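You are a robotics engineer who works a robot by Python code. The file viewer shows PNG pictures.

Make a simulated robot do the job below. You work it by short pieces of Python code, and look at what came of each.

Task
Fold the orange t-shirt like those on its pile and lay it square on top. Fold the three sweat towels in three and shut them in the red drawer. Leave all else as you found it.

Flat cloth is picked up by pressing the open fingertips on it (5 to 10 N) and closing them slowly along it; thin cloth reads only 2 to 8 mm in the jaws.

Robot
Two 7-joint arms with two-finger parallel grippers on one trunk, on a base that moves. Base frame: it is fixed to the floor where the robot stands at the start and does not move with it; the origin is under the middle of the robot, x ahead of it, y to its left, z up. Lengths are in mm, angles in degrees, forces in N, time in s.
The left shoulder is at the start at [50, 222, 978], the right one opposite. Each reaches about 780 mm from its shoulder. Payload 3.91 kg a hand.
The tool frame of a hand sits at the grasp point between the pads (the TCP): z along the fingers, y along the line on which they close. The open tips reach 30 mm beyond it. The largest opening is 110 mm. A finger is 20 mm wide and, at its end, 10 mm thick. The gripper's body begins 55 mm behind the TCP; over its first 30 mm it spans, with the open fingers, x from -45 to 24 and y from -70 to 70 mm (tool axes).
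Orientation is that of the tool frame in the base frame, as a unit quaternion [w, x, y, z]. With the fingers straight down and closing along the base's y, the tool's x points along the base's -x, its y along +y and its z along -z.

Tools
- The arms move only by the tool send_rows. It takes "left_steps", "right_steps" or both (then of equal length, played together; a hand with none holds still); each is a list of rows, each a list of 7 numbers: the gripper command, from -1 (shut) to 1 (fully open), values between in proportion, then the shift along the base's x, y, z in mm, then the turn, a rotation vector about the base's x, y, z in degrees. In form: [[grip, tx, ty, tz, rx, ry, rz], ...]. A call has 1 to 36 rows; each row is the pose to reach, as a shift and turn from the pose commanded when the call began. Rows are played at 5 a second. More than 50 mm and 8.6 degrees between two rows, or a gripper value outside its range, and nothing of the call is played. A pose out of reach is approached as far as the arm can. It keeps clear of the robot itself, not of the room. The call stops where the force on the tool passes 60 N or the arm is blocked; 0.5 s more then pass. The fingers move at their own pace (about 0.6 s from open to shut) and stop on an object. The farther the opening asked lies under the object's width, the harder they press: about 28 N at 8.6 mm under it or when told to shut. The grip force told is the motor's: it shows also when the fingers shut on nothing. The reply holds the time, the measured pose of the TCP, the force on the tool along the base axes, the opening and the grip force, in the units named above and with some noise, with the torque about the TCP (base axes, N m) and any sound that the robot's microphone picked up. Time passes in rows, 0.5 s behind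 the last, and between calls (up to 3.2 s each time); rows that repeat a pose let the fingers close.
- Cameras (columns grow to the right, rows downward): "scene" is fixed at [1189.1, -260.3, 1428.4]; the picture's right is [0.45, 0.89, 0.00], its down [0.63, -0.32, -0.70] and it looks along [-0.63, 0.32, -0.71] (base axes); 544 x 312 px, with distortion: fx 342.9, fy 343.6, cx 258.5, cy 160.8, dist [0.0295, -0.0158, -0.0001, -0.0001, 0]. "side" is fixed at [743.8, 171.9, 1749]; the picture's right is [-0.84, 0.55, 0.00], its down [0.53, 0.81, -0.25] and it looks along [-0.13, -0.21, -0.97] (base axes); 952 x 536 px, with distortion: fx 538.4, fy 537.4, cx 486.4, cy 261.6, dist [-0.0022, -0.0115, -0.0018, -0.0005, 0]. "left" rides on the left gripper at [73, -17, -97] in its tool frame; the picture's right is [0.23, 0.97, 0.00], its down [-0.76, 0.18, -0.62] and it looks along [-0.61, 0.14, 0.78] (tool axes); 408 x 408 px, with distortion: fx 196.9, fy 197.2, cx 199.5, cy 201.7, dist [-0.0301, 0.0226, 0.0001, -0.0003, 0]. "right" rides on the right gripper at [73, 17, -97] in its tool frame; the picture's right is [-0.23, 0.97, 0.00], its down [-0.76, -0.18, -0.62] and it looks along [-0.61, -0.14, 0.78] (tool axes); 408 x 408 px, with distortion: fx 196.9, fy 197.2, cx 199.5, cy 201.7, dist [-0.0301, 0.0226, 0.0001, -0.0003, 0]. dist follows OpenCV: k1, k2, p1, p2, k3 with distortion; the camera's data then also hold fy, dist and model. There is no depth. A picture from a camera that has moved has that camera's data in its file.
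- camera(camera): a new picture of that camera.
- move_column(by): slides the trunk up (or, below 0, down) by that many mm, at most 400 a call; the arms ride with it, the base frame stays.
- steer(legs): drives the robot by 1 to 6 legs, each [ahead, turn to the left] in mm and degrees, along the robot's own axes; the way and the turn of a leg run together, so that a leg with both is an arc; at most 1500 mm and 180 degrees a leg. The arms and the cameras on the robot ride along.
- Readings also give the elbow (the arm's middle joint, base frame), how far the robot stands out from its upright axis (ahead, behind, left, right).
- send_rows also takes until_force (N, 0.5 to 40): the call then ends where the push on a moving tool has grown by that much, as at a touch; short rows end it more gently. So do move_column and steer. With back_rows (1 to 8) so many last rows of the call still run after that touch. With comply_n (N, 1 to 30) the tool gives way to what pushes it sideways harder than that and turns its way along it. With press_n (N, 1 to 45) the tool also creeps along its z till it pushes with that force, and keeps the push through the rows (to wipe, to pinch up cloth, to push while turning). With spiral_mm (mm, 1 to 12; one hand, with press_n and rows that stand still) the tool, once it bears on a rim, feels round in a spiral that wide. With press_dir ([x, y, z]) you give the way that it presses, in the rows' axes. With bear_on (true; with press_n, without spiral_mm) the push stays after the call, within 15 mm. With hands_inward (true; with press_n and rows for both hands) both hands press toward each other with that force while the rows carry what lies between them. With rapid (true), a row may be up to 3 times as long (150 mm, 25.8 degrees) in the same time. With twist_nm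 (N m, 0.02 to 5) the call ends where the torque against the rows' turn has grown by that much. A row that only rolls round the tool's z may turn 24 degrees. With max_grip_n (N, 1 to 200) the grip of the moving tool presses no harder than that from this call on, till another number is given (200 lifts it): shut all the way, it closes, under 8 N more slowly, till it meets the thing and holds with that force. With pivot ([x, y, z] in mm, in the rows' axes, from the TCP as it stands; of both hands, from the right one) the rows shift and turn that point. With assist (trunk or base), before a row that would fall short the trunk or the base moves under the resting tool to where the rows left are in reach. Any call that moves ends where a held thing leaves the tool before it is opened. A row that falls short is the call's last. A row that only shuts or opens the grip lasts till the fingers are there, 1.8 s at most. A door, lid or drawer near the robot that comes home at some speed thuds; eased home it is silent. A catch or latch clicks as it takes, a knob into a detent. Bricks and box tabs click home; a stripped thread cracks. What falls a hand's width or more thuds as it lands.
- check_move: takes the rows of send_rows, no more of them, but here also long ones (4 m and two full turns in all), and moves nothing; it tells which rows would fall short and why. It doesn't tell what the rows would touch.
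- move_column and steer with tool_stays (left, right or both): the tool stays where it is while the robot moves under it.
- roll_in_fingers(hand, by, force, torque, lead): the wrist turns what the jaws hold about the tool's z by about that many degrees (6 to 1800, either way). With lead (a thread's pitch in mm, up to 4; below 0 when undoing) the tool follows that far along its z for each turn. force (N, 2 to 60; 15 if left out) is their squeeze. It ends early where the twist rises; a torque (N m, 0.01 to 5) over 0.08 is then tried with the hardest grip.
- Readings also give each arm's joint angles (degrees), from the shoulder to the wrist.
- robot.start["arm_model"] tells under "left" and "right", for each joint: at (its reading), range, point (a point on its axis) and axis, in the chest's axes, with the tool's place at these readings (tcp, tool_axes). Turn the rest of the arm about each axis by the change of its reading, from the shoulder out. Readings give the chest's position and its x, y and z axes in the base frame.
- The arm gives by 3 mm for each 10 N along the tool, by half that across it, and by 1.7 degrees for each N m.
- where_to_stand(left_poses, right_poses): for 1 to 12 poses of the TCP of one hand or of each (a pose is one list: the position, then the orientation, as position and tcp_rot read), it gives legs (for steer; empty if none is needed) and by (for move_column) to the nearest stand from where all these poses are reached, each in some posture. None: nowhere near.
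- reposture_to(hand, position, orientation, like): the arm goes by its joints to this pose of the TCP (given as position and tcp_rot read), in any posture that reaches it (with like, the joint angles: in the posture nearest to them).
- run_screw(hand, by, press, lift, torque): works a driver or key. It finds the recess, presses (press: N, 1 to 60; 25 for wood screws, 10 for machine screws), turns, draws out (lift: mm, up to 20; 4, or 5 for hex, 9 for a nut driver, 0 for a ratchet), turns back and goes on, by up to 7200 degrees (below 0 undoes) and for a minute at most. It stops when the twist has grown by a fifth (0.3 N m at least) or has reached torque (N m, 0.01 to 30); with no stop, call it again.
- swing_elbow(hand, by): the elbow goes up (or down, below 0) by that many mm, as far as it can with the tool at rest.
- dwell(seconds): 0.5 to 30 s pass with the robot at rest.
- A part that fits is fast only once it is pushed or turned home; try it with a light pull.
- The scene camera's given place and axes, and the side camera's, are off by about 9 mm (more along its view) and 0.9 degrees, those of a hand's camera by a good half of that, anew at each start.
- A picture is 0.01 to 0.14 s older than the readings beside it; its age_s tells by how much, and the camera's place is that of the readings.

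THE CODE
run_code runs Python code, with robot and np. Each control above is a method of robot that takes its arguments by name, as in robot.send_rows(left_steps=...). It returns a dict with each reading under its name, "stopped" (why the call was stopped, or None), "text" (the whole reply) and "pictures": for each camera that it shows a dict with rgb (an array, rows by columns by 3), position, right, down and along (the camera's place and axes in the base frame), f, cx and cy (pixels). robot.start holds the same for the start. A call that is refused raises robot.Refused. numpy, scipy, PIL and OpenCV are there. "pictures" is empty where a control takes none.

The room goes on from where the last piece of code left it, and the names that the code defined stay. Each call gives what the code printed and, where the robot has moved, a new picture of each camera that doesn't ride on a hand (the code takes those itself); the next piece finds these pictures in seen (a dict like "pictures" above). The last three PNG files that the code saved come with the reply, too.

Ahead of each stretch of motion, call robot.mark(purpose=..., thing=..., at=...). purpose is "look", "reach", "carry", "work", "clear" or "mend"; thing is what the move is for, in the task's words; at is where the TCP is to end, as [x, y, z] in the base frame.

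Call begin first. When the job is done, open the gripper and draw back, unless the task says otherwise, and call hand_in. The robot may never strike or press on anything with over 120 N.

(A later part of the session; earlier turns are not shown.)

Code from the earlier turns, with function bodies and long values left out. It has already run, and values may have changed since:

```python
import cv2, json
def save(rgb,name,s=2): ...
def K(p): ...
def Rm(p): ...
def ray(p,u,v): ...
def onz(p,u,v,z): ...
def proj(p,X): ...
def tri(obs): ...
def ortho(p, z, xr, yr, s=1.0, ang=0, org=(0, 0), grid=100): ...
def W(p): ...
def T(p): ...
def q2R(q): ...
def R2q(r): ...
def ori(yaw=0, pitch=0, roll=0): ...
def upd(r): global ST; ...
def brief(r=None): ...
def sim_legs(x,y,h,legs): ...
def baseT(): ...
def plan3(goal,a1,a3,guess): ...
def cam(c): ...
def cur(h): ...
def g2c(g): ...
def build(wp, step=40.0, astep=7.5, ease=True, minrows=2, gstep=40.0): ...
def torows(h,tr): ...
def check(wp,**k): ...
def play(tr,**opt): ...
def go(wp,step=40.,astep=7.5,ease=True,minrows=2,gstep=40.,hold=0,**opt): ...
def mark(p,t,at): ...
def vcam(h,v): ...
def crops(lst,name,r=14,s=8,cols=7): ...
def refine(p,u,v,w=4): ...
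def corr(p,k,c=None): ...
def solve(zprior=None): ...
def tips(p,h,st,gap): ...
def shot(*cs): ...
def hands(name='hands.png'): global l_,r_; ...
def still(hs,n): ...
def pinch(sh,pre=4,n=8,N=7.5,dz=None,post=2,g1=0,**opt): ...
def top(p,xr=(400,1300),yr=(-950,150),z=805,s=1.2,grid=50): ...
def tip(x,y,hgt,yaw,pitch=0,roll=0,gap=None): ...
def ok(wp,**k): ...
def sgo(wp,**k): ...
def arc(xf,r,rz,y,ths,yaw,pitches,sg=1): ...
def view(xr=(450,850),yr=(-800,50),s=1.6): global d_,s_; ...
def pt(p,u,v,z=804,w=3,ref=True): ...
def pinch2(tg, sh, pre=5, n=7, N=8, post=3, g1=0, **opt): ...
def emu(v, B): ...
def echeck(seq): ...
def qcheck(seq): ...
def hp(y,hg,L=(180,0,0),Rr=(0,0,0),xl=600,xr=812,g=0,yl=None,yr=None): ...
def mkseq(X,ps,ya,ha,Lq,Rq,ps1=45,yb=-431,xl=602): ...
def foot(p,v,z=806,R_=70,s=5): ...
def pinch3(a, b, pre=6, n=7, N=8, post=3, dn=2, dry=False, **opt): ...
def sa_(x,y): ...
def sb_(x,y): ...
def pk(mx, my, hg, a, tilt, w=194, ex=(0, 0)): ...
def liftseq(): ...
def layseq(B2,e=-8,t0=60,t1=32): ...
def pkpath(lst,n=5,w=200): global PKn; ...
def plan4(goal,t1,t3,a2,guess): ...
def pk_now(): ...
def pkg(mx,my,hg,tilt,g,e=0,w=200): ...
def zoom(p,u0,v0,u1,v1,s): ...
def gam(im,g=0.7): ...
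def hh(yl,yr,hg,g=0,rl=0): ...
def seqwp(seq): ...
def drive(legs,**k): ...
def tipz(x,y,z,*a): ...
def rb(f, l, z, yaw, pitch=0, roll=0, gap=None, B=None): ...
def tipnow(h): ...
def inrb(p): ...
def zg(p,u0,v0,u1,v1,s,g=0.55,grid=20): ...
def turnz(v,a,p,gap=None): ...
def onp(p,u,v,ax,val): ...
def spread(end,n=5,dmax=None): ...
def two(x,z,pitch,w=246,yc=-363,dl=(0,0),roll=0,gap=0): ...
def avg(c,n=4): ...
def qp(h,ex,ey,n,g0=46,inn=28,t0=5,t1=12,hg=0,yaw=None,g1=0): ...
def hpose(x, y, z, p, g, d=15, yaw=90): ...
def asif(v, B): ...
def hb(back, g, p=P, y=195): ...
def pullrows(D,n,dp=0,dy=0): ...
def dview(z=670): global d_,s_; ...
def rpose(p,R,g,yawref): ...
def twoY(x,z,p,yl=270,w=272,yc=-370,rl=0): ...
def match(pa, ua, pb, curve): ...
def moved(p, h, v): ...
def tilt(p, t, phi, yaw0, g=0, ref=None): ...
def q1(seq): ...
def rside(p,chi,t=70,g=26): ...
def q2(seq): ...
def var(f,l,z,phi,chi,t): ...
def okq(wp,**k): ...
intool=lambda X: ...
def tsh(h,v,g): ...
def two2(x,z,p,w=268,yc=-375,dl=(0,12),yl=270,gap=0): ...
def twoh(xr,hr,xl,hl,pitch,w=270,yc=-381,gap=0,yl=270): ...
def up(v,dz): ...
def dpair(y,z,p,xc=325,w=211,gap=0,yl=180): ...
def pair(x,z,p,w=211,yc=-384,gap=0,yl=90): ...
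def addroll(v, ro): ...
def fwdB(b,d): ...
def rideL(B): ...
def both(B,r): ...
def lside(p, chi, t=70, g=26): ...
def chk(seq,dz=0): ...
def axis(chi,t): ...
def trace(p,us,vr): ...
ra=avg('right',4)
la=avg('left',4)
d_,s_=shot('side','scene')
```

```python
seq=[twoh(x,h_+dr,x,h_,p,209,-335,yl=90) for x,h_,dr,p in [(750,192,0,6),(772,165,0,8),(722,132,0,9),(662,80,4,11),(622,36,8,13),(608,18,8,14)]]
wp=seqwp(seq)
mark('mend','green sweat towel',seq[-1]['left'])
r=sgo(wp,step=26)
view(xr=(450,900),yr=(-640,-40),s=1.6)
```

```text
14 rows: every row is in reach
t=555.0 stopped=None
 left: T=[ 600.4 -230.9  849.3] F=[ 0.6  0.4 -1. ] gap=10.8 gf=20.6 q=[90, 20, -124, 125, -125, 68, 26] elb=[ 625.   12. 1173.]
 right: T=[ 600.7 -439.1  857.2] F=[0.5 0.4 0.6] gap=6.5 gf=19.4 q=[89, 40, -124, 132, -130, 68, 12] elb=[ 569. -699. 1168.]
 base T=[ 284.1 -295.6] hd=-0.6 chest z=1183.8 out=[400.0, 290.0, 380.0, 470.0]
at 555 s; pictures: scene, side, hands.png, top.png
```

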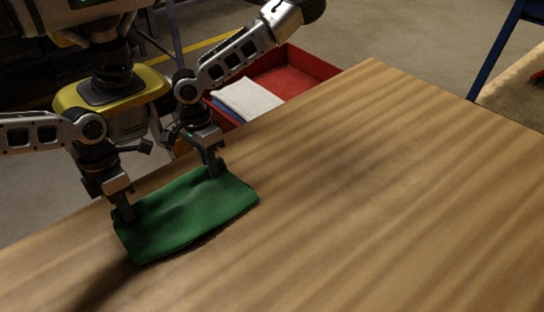

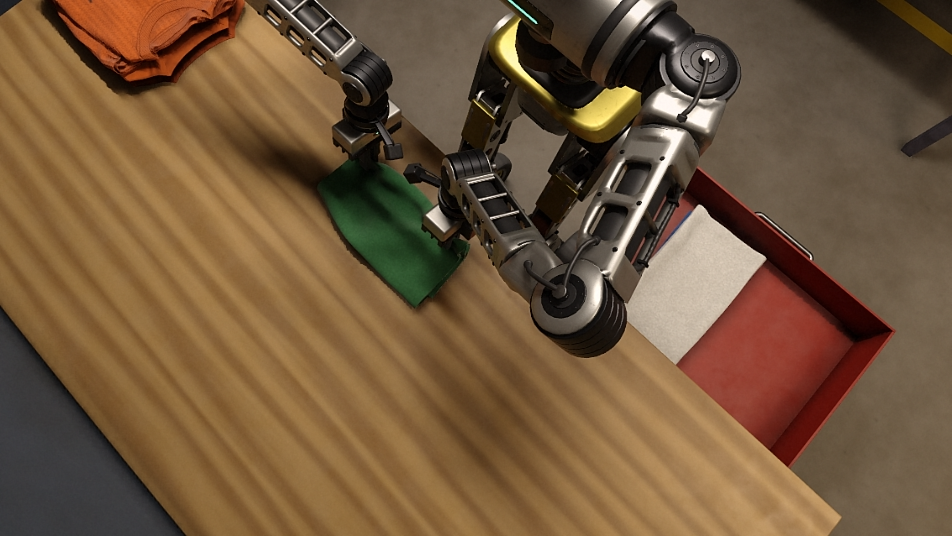

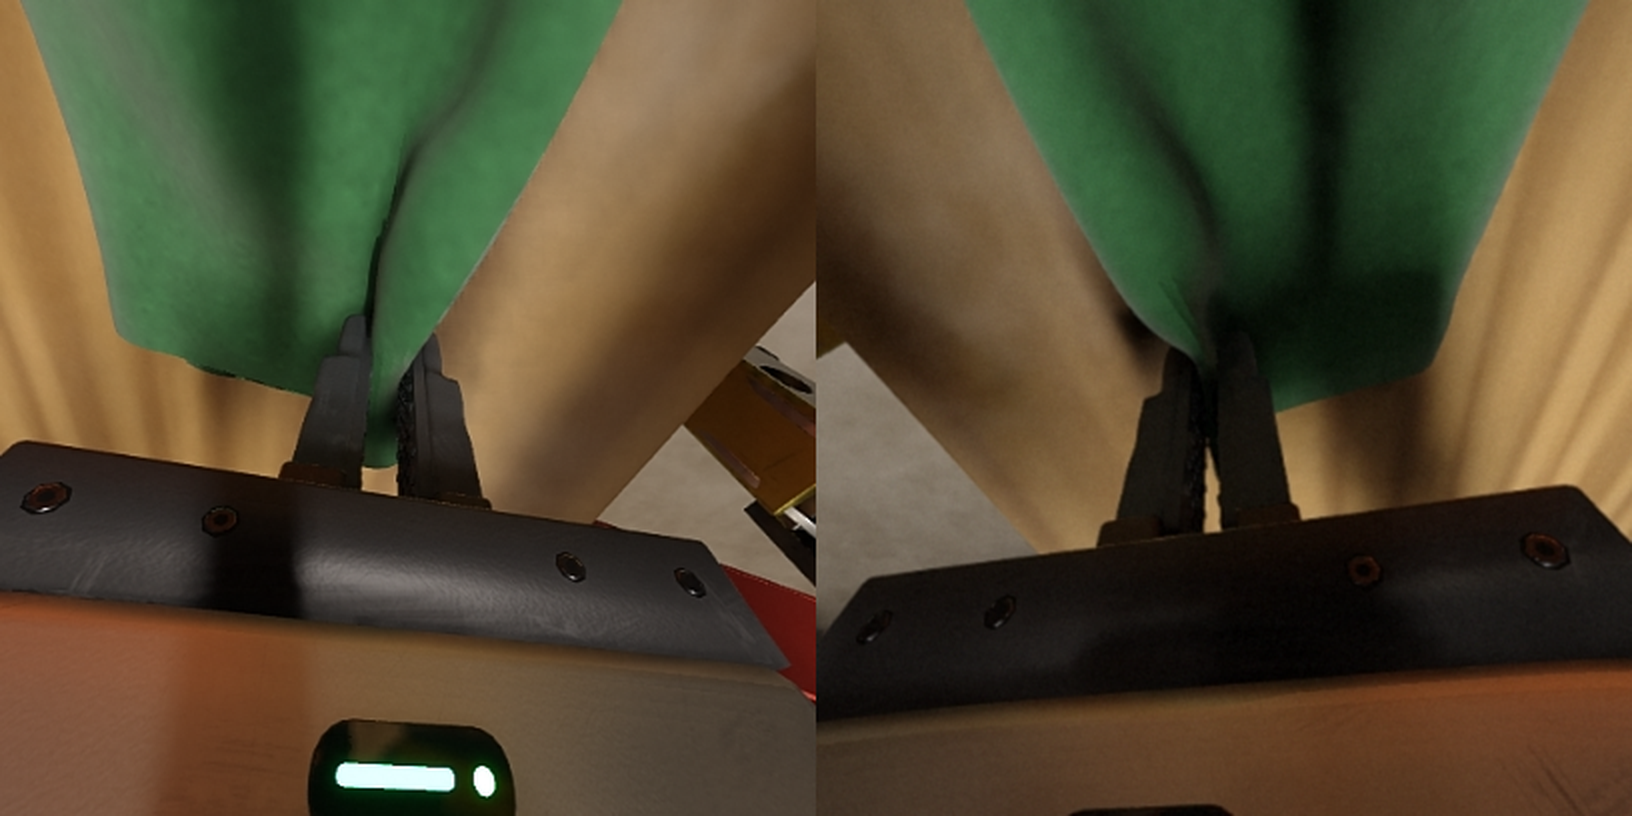

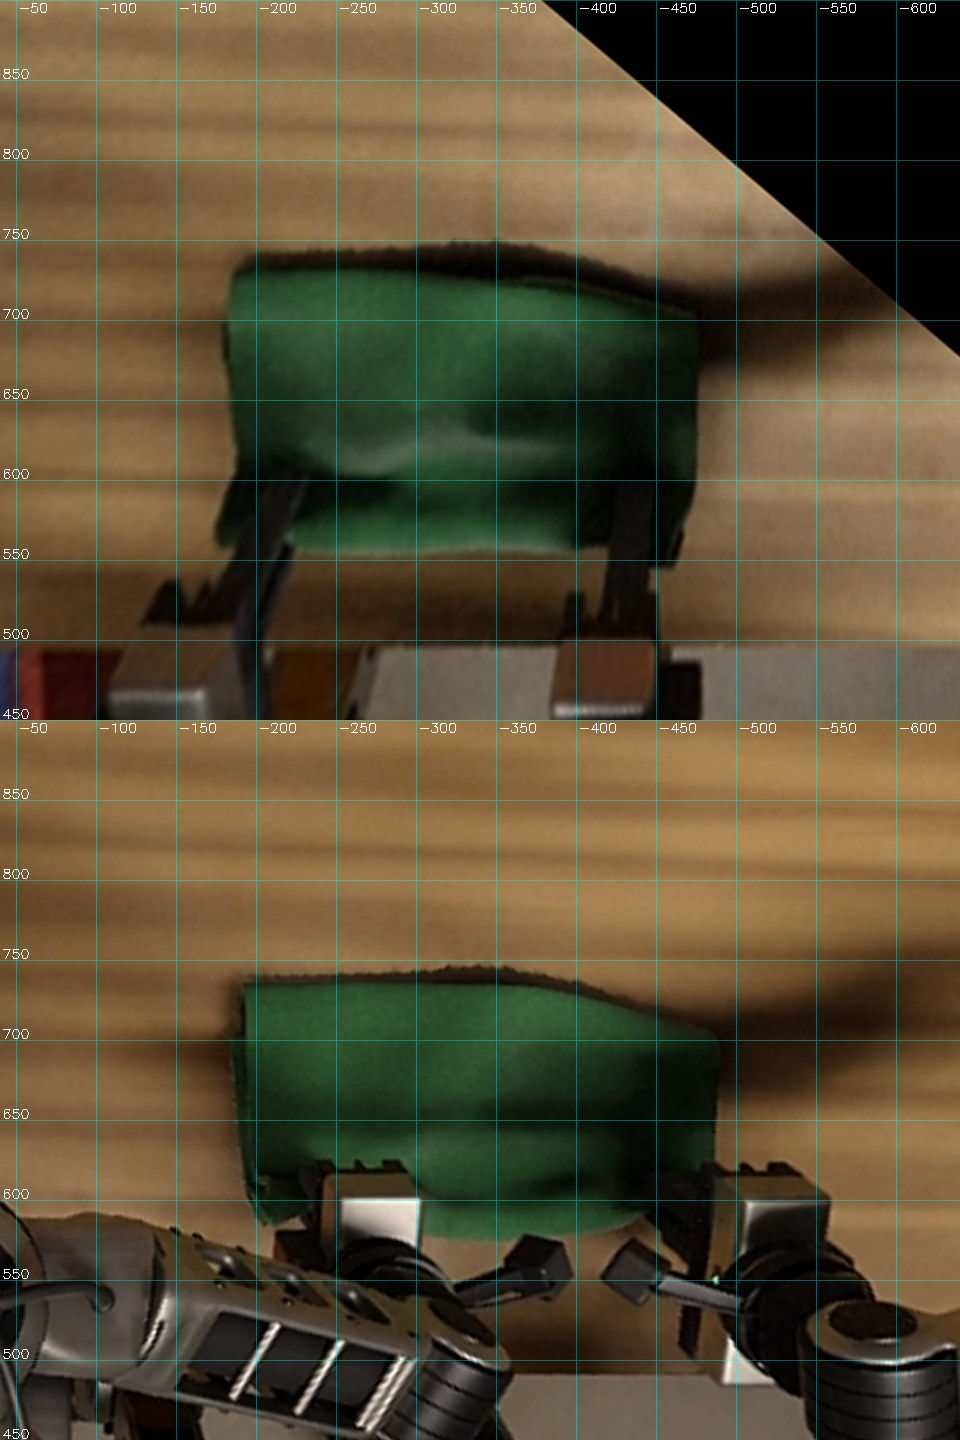

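```python
wp={'left':[tip(606,-230,19,90,13,0,28),tip(596,-228,26,90,10,0,50),tip(578,-224,40,90,8,0,46)]}
mark('mend','green sweat towel',wp['left'][-1])
r=sgo(wp,step=10,gstep=20)
la=avg('left',3);d_,s_=avg('side',3),avg('scene',3)
save(np.hstack([cv2.resize(la['rgb'],None,fx=2,fy=2,interpolation=cv2.INTER_CUBIC),cv2.resize(gam(top(la,xr=(500,680),yr=(-330,-150),z=812,s=4.5,grid=20),0.7),(816,816))]),'r.png',1)
save(np.hstack([zg(d_,400,200,520,320,6,0.5,20),zg(s_,170,130,290,250,6,0.5,20)]),'z.png',1)
```

```text
7 rows: every row is in reach
t=556.8 stopped=None
 left: T=[ 574.2 -223.1  871.6] F=[ 2.2 -0.6 -2.1] gap=45.8 gf=0.1 q=[93, 23, -122, 130, -117, 68, 24] elb=[ 620.   26. 1186.]
 right: T=[ 600.8 -439.1  857.4] F=[0.6 0.3 0.6] gap=6.5 gf=19.8 q=[89, 40, -124, 132, -130, 68, 12] elb=[ 569. -699. 1168.]
 base T=[ 284.1 -295.6] hd=-0.6 chest z=1183.7 out=[390.0, 290.0, 390.0, 470.0]
at 557 s; pictures: scene, side, r.png, z.png
```

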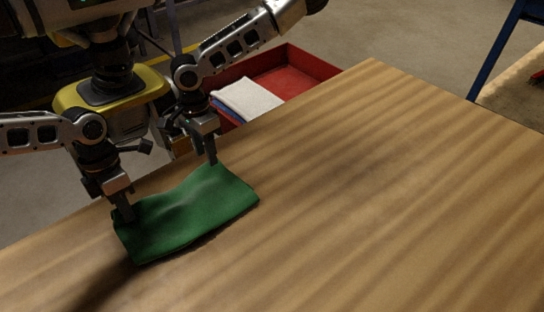

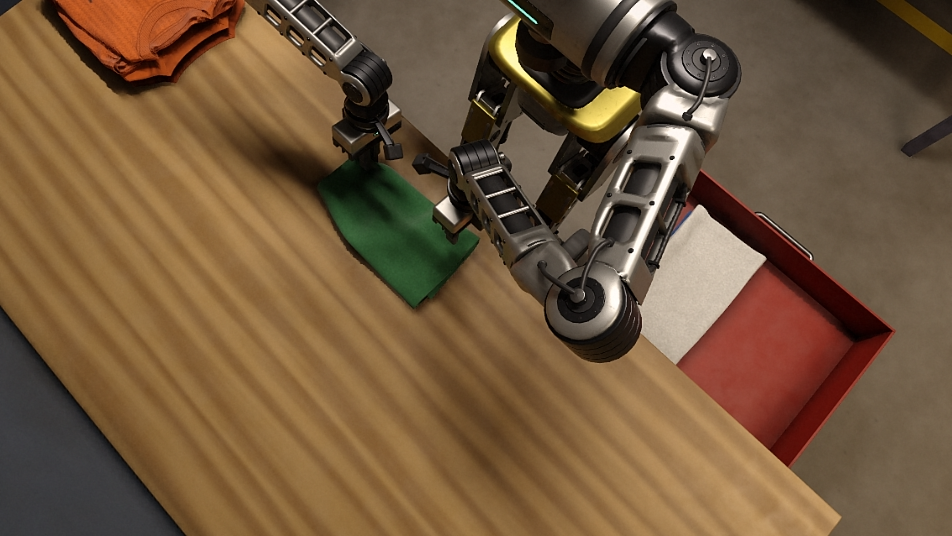

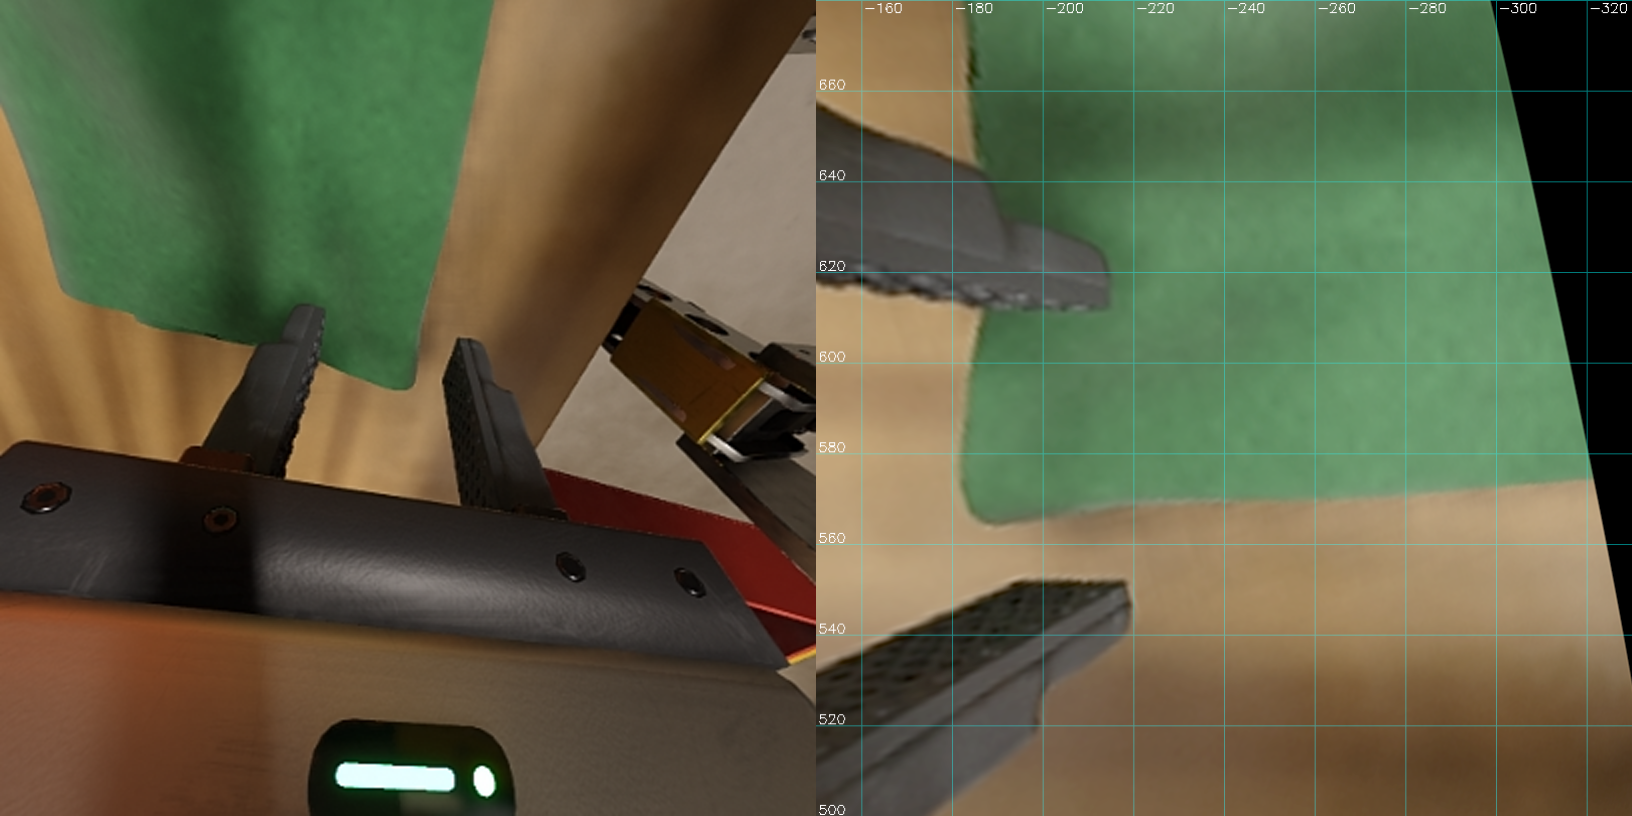

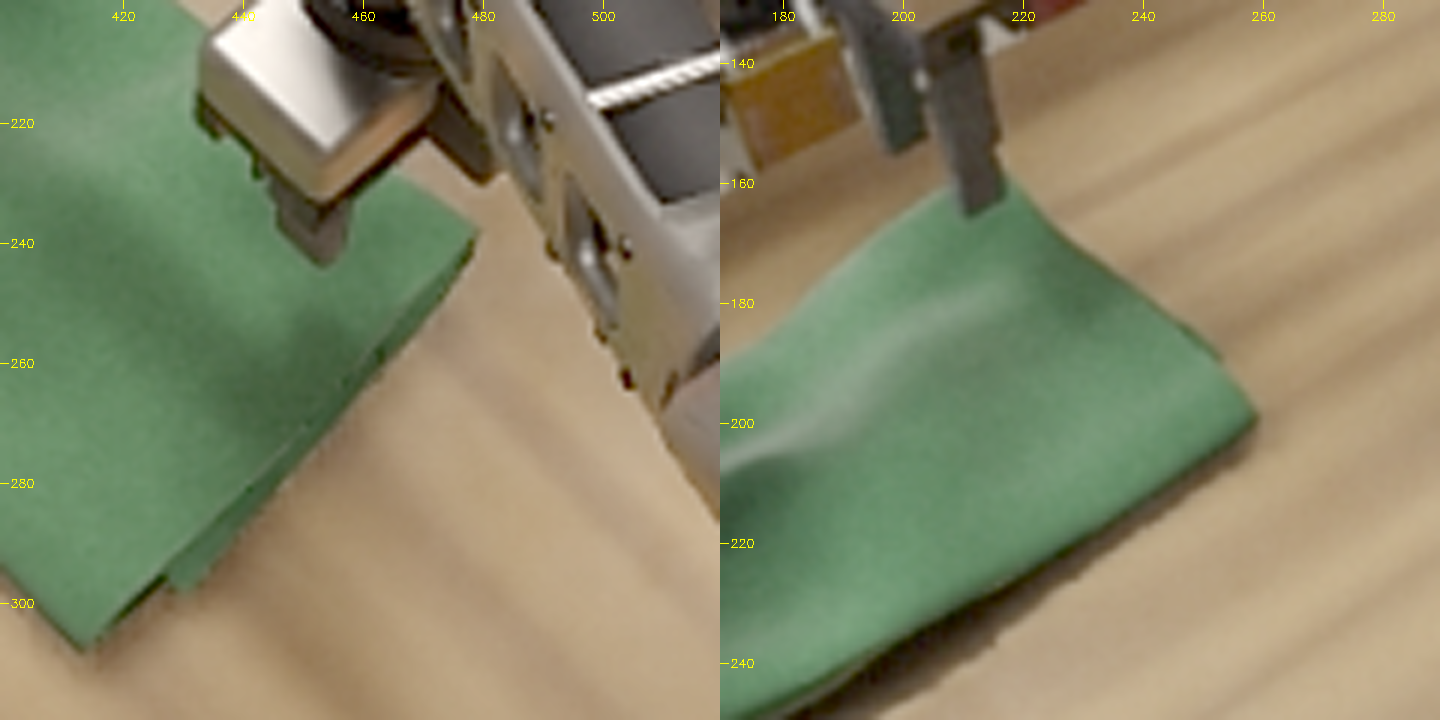

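```python
L=qp('left',568,-216,182,g0=38,inn=21,t0=6,t1=12,yaw=92)
print(np.round(L,1))
mark('mend','green sweat towel',L[2])
r=pinch3({'left':L[1]},{'left':L[2]},pre=6,n=7,N=7,post=3,dn=3)
print([l for l in r['text'].split('\n') if 'reach' in l])
hands();d_,s_=avg('side',3),avg('scene',3)
save(np.hstack([zg(d_,400,200,520,320,6,0.5,20),zg(s_,170,130,290,250,6,0.5,20)]),'z.png',1)
```

```text
[[ 566.9 -216.   856.9   92.     6.     0.2   38. ]
 [ 566.9 -216.   837.9   92.     6.     0.2   38. ]
 [ 579.8 -215.6  837.    92.    12.     0.4    0. ]]
t=560.2 stopped=None
 left: T=[ 578.2 -217.4  836.5] F=[-2.2 -2.8  8.5] gap=8.2 gf=10.3 q=[87, 23, -125, 127, -128, 69, 29] elb=[ 620.   24. 1157.]
 right: T=[ 600.4 -439.3  857.6] F=[0.1 0.6 0.5] gap=6.5 gf=19.5 q=[89, 40, -124, 132, -130, 68, 12] elb=[ 569. -699. 1168.]
 base T=[ 284.1 -295.6] hd=-0.6 chest z=1183.8 out=[390.0, 290.0, 390.0, 470.0]
[]
at 560 s; pictures: scene, side, hands.png, z.png
```

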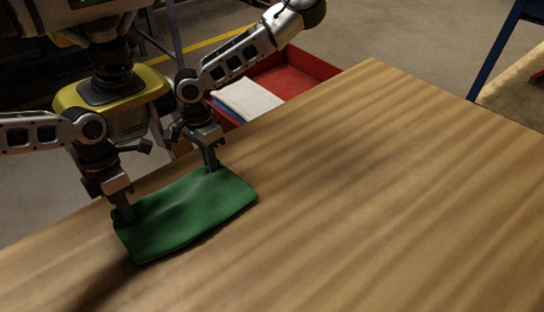

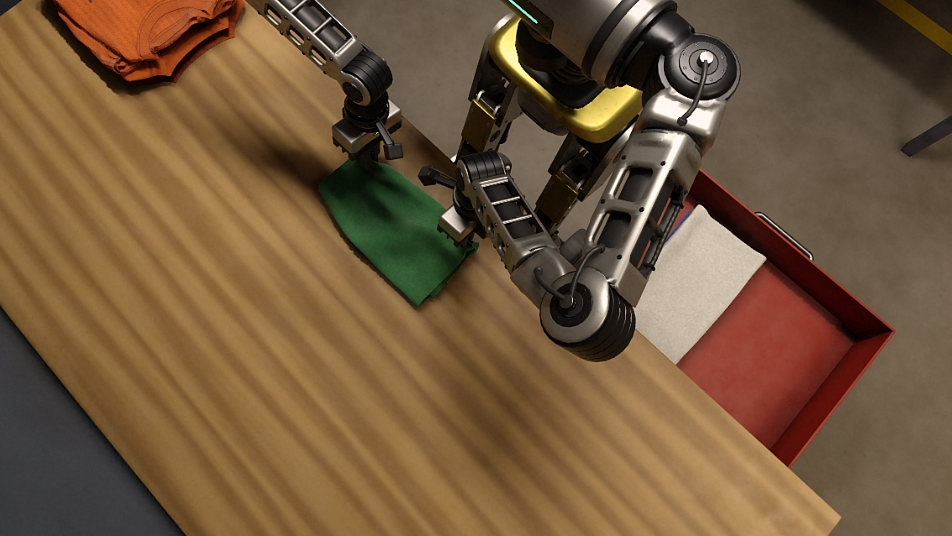

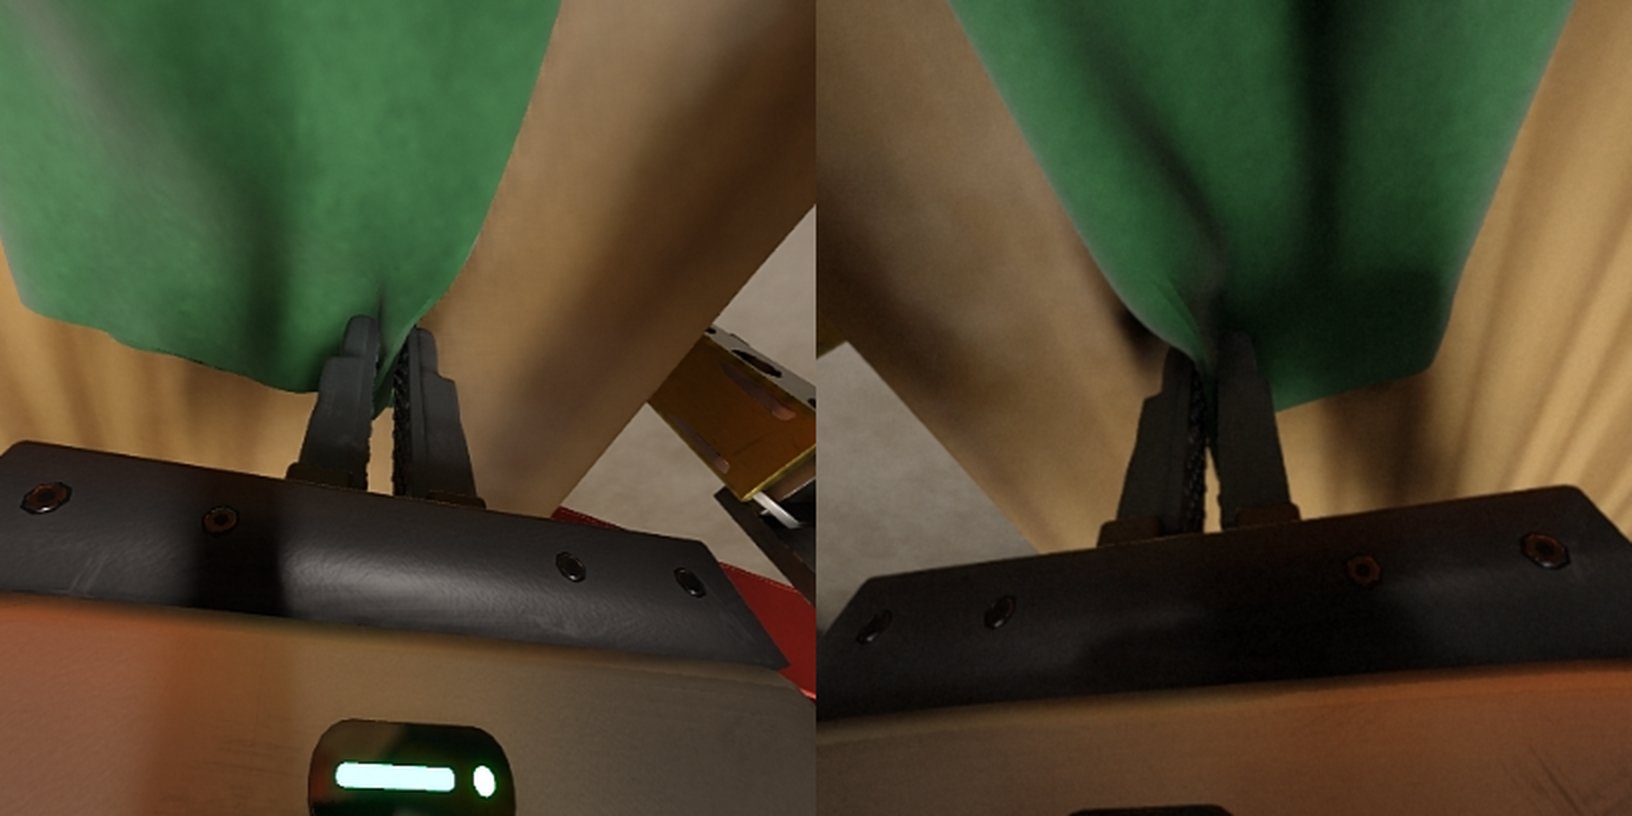

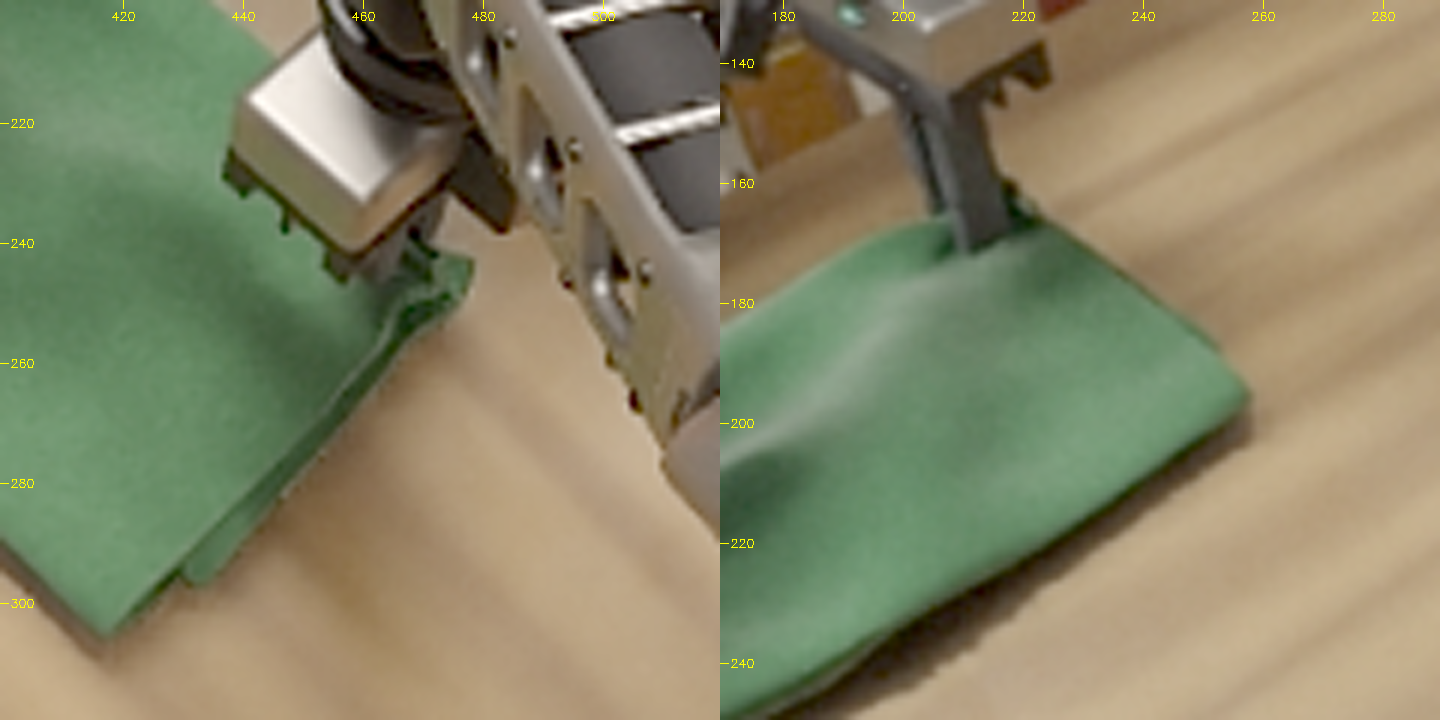

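```python
print(tipnow('left'),tipnow('right'))
seq=[twoh(612,34,594,28,12,221,-328.5,yl=90),twoh(640,100,632,118,6,221,-326,yl=90)]
wp=seqwp(seq)
mark('mend','green sweat towel',seq[-1]['left'])
r=sgo(wp,step=22)
hands();d_,s_=avg('side',2),avg('scene',2)
save(np.hstack([zg(d_,390,200,510,320,6,0.5,20),zg(s_,90,100,290,280,4,0.5,20)]),'z.png',1)
```

```text
[ 584.4 -217.3  807.1] [ 607.4 -439.3  828.4]
7 rows: every row is in reach
t=562.1 stopped=None
 left: T=[ 630.5 -214.6  947.2] F=[ 1.8 -0.9 -2.3] gap=6.5 gf=5.0 q=[103, 30, -113, 124, -96, 70, 5] elb=[ 603.   56. 1236.]
 right: T=[ 637.4 -436.7  931.3] F=[-2.3  0.7 -0.8] gap=6.5 gf=19.6 q=[101, 41, -116, 126, -102, 69, -4] elb=[ 564. -703. 1220.]
 base T=[ 284.1 -295.6] hd=-0.6 chest z=1184.5 out=[400.0, 290.0, 420.0, 470.0]
at 562 s; pictures: scene, side, hands.png, z.png
```

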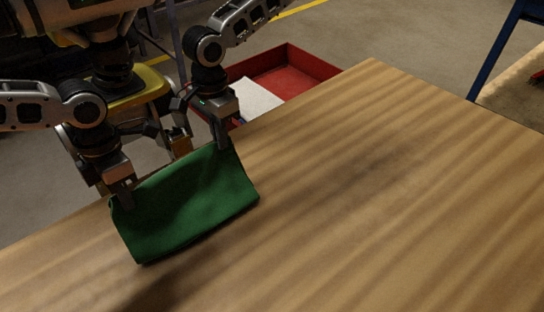

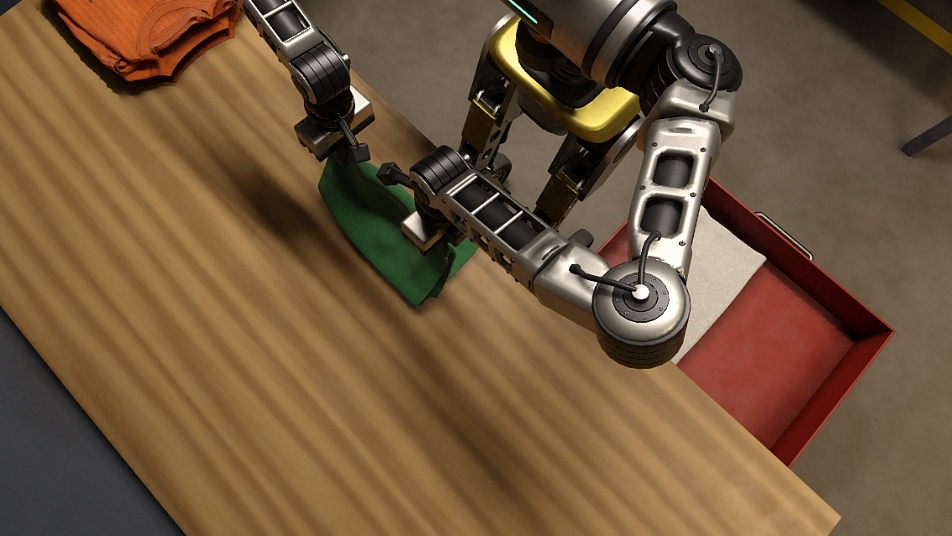

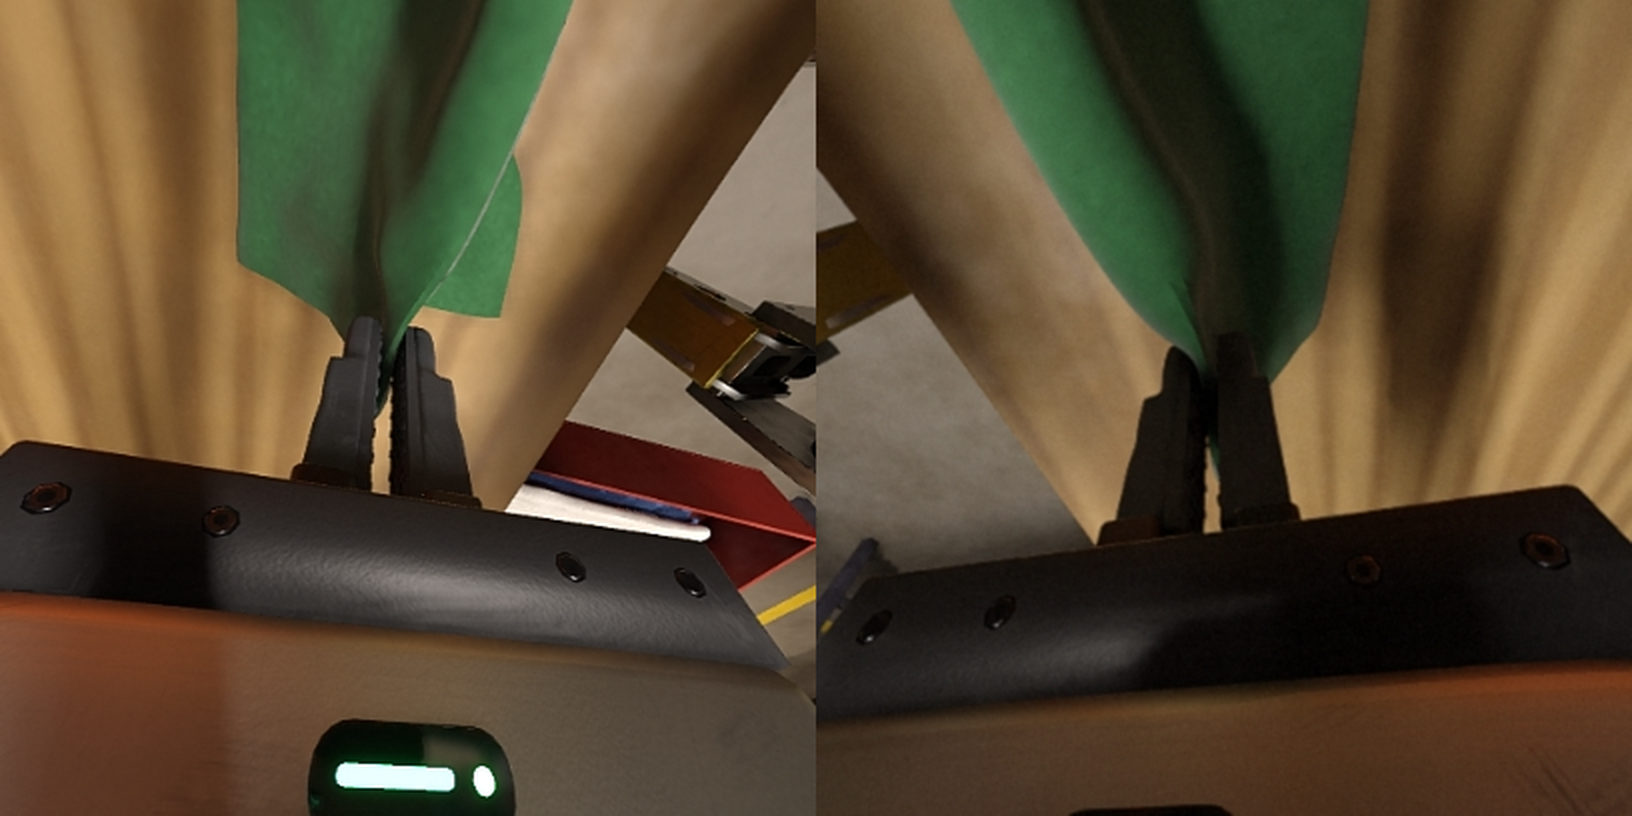

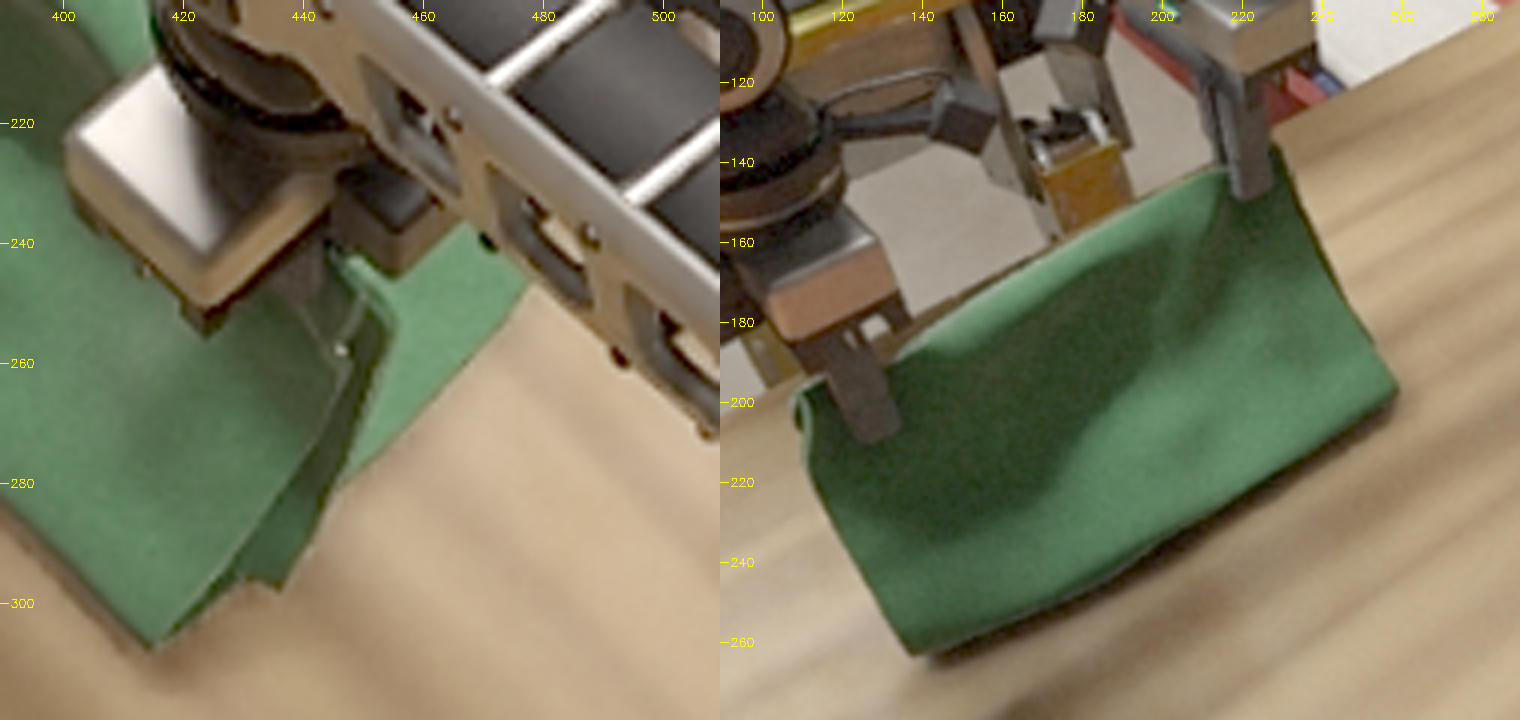

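```python
seq=[twoh(640,200,638,222,3,221,-324,yl=90),twoh(600,285,600,308,0,221,-322,yl=90),twoh(566,312,566,335,0,221,-320,yl=90)]
wp=seqwp(seq)
mark('mend','green sweat towel',seq[-1]['left'])
r=sgo(wp,step=24,max_grip_n=28)
hands();d_,s_=shot('side','scene')
```

```text
12 rows: every row is in reach
t=565.0 stopped=None
 left: T=[ 565.8 -208.7 1166.2] F=[ 2.3  1.1 -2.2] gap=6.5 gf=4.9 q=[128, 35, -90, 123, -53, 91, -1] elb=[ 545.   78. 1339.]
 right: T=[ 565.4 -430.5 1143.6] F=[-0.1  0.1 -0.7] gap=6.5 gf=19.3 q=[127, 45, -94, 129, -56, 91, -7] elb=[ 512. -714. 1318.]
 base T=[ 284.1 -295.6] hd=-0.6 chest z=1183.2 out=[340.0, 290.0, 430.0, 480.0]
at 566 s; pictures: scene, side, hands.png
```

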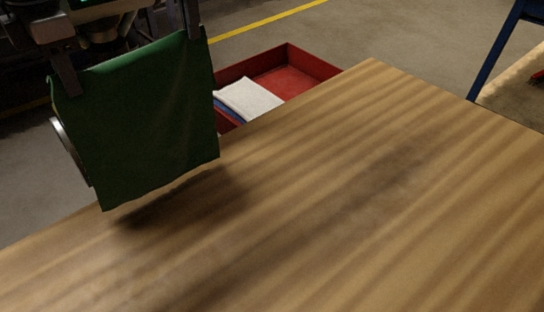

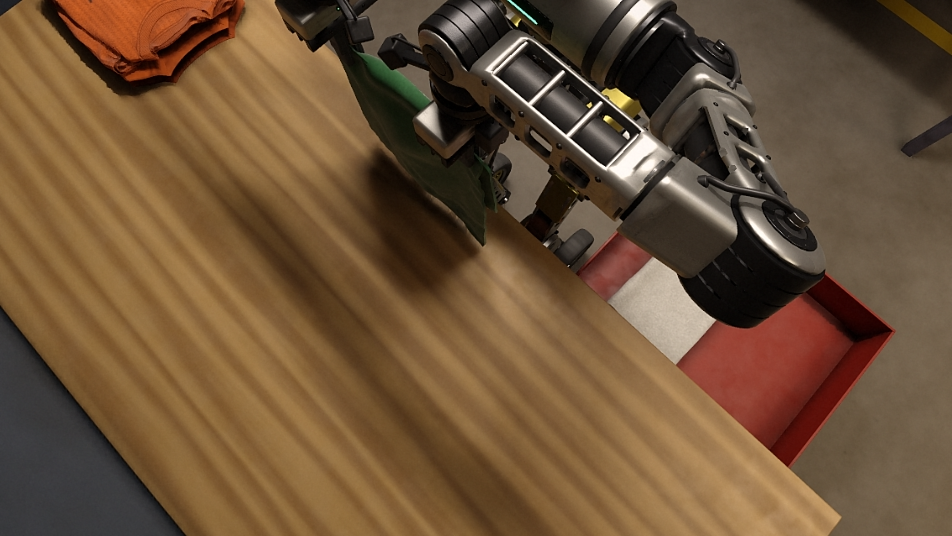

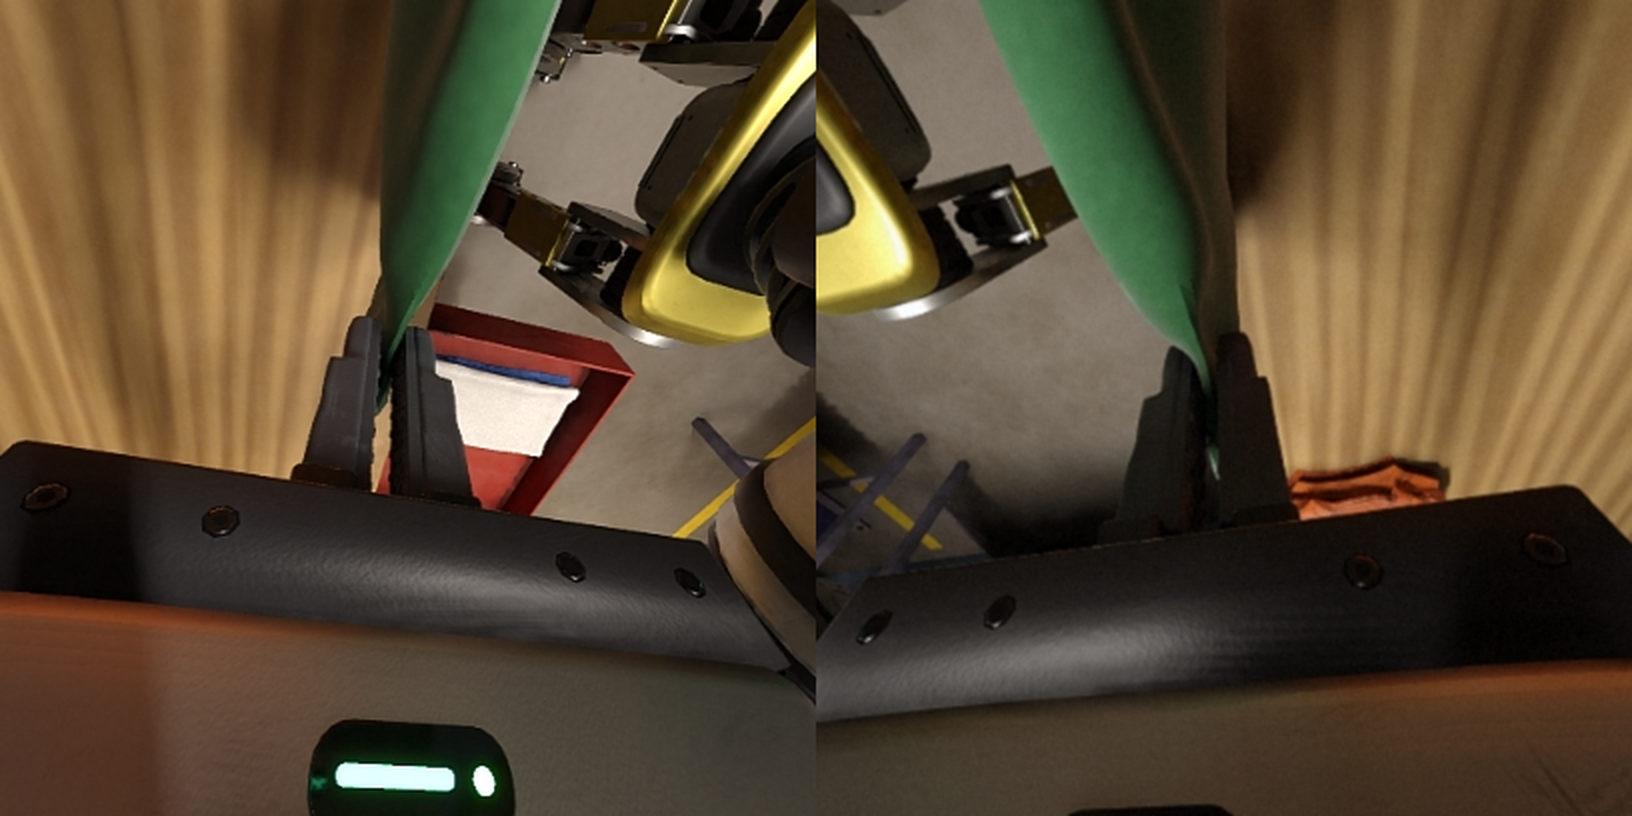

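```python
s_=avg('scene',6);d_=avg('side',6)
save(np.hstack([zg(s_,35,15,235,225,4.5,0.42,20),zg(d_,430,120,530,255,7,0.5,10)]),'z.png',1)
print(tipnow('left'),tipnow('right'))
```

```text
[ 565.9 -208.5 1136.2] [ 565.4 -430.4 1113.6]
at 570 s; pictures: z.png
```

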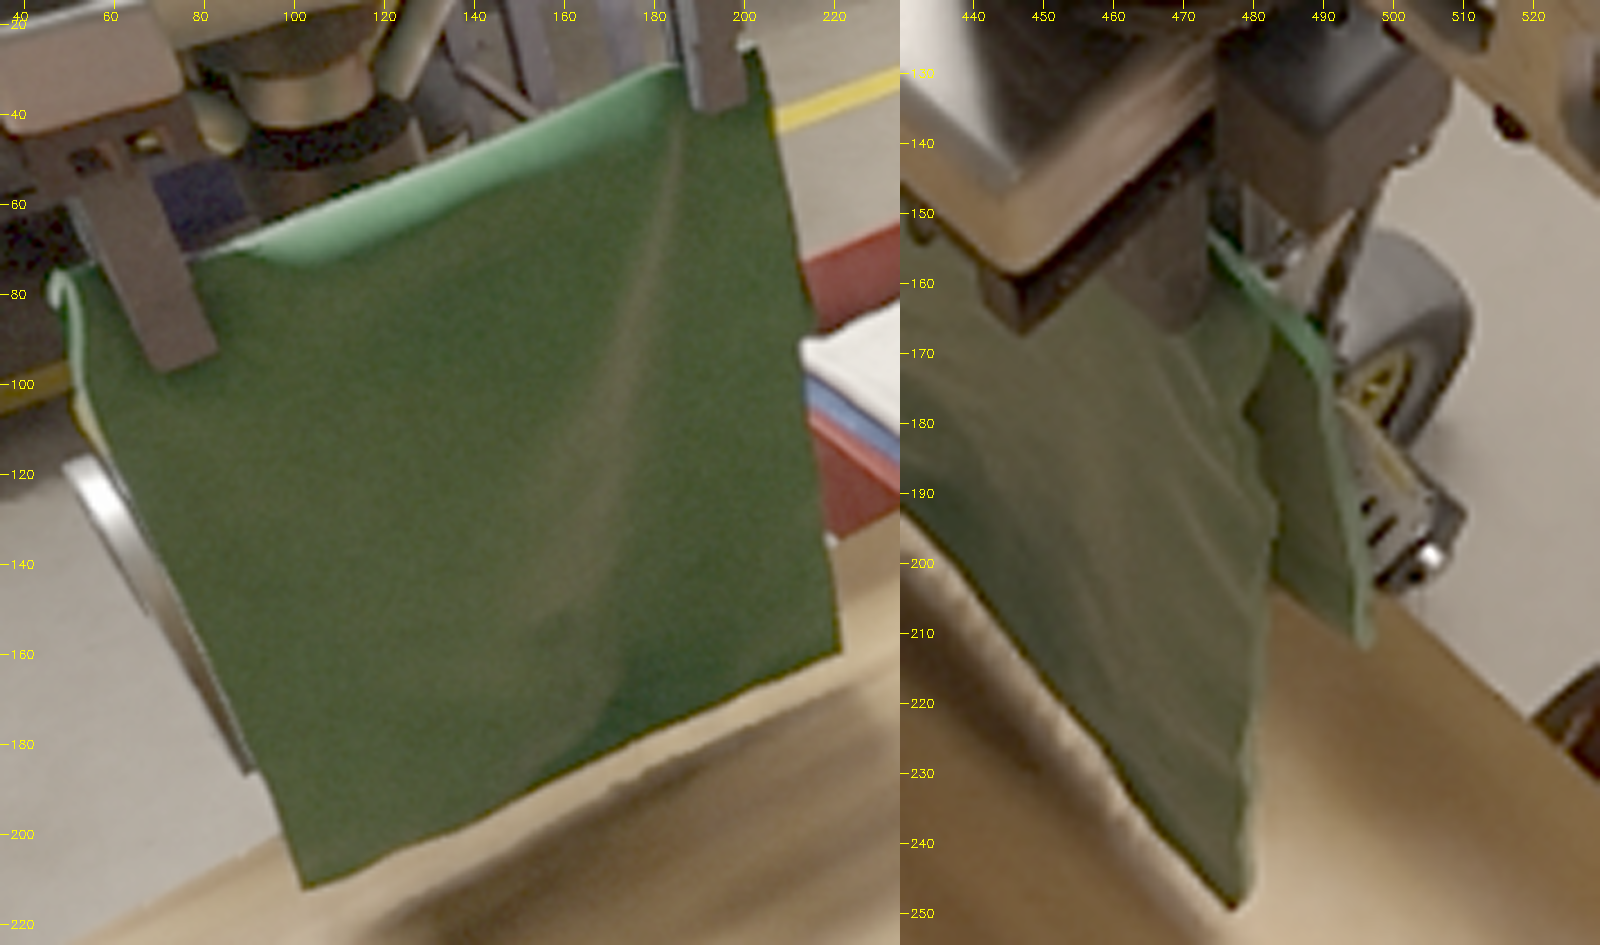

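```python
X,e=tri([(d_,477,249),(s_,221.5,159.5)]);print('left bottom',np.round(T(X)),e)
print('flap corner',[np.round(onp(d_,496,212,1,y)).tolist() for y in (-170,-176,-182)])
X,e=tri([(d_,496,212),(s_,215,87)]);print('flap?',np.round(T(X)),e)
print('right bottom',[np.round(onp(s_,102,212,0,x)).tolist() for x in (555,565,575)])
print('right top',[np.round(onp(s_,48,75,0,x)).tolist() for x in (555,565)],'left top',[np.round(onp(s_,202,25,0,x)).tolist() for x in (555,565)])
sc=[(221.5,159.5),(200,169),(170,182),(140,197),(120,205),(102,212)]
for uv in [(460,228),(440,204)]: print(match(d_,uv,s_,sc))
save(zg(d_,330,60,500,260,5,0.5,10),'z.png',1)
```

```text
left bottom [ 584. -185.  819.] [0.0, 0.0]
flap corner [[557.0, -170.0, 990.0], [550.0, -176.0, 964.0], [543.0, -182.0, 938.0]]
flap? [ 561. -167. 1009.] [1.8, 1.8]
right bottom [[555.0, -476.0, 825.0], [565.0, -477.0, 836.0], [575.0, -478.0, 847.0]]
right top [[555.0, -454.0, 1146.0], [565.0, -455.0, 1151.0]] left top [[555.0, -180.0, 1146.0], [565.0, -186.0, 1151.0]]
(array([ 577., -235.,  817.]), [0.2, 0.2])
(array([ 570., -294.,  818.]), [0.0, 0.0])
at 570 s; pictures: z.png
```

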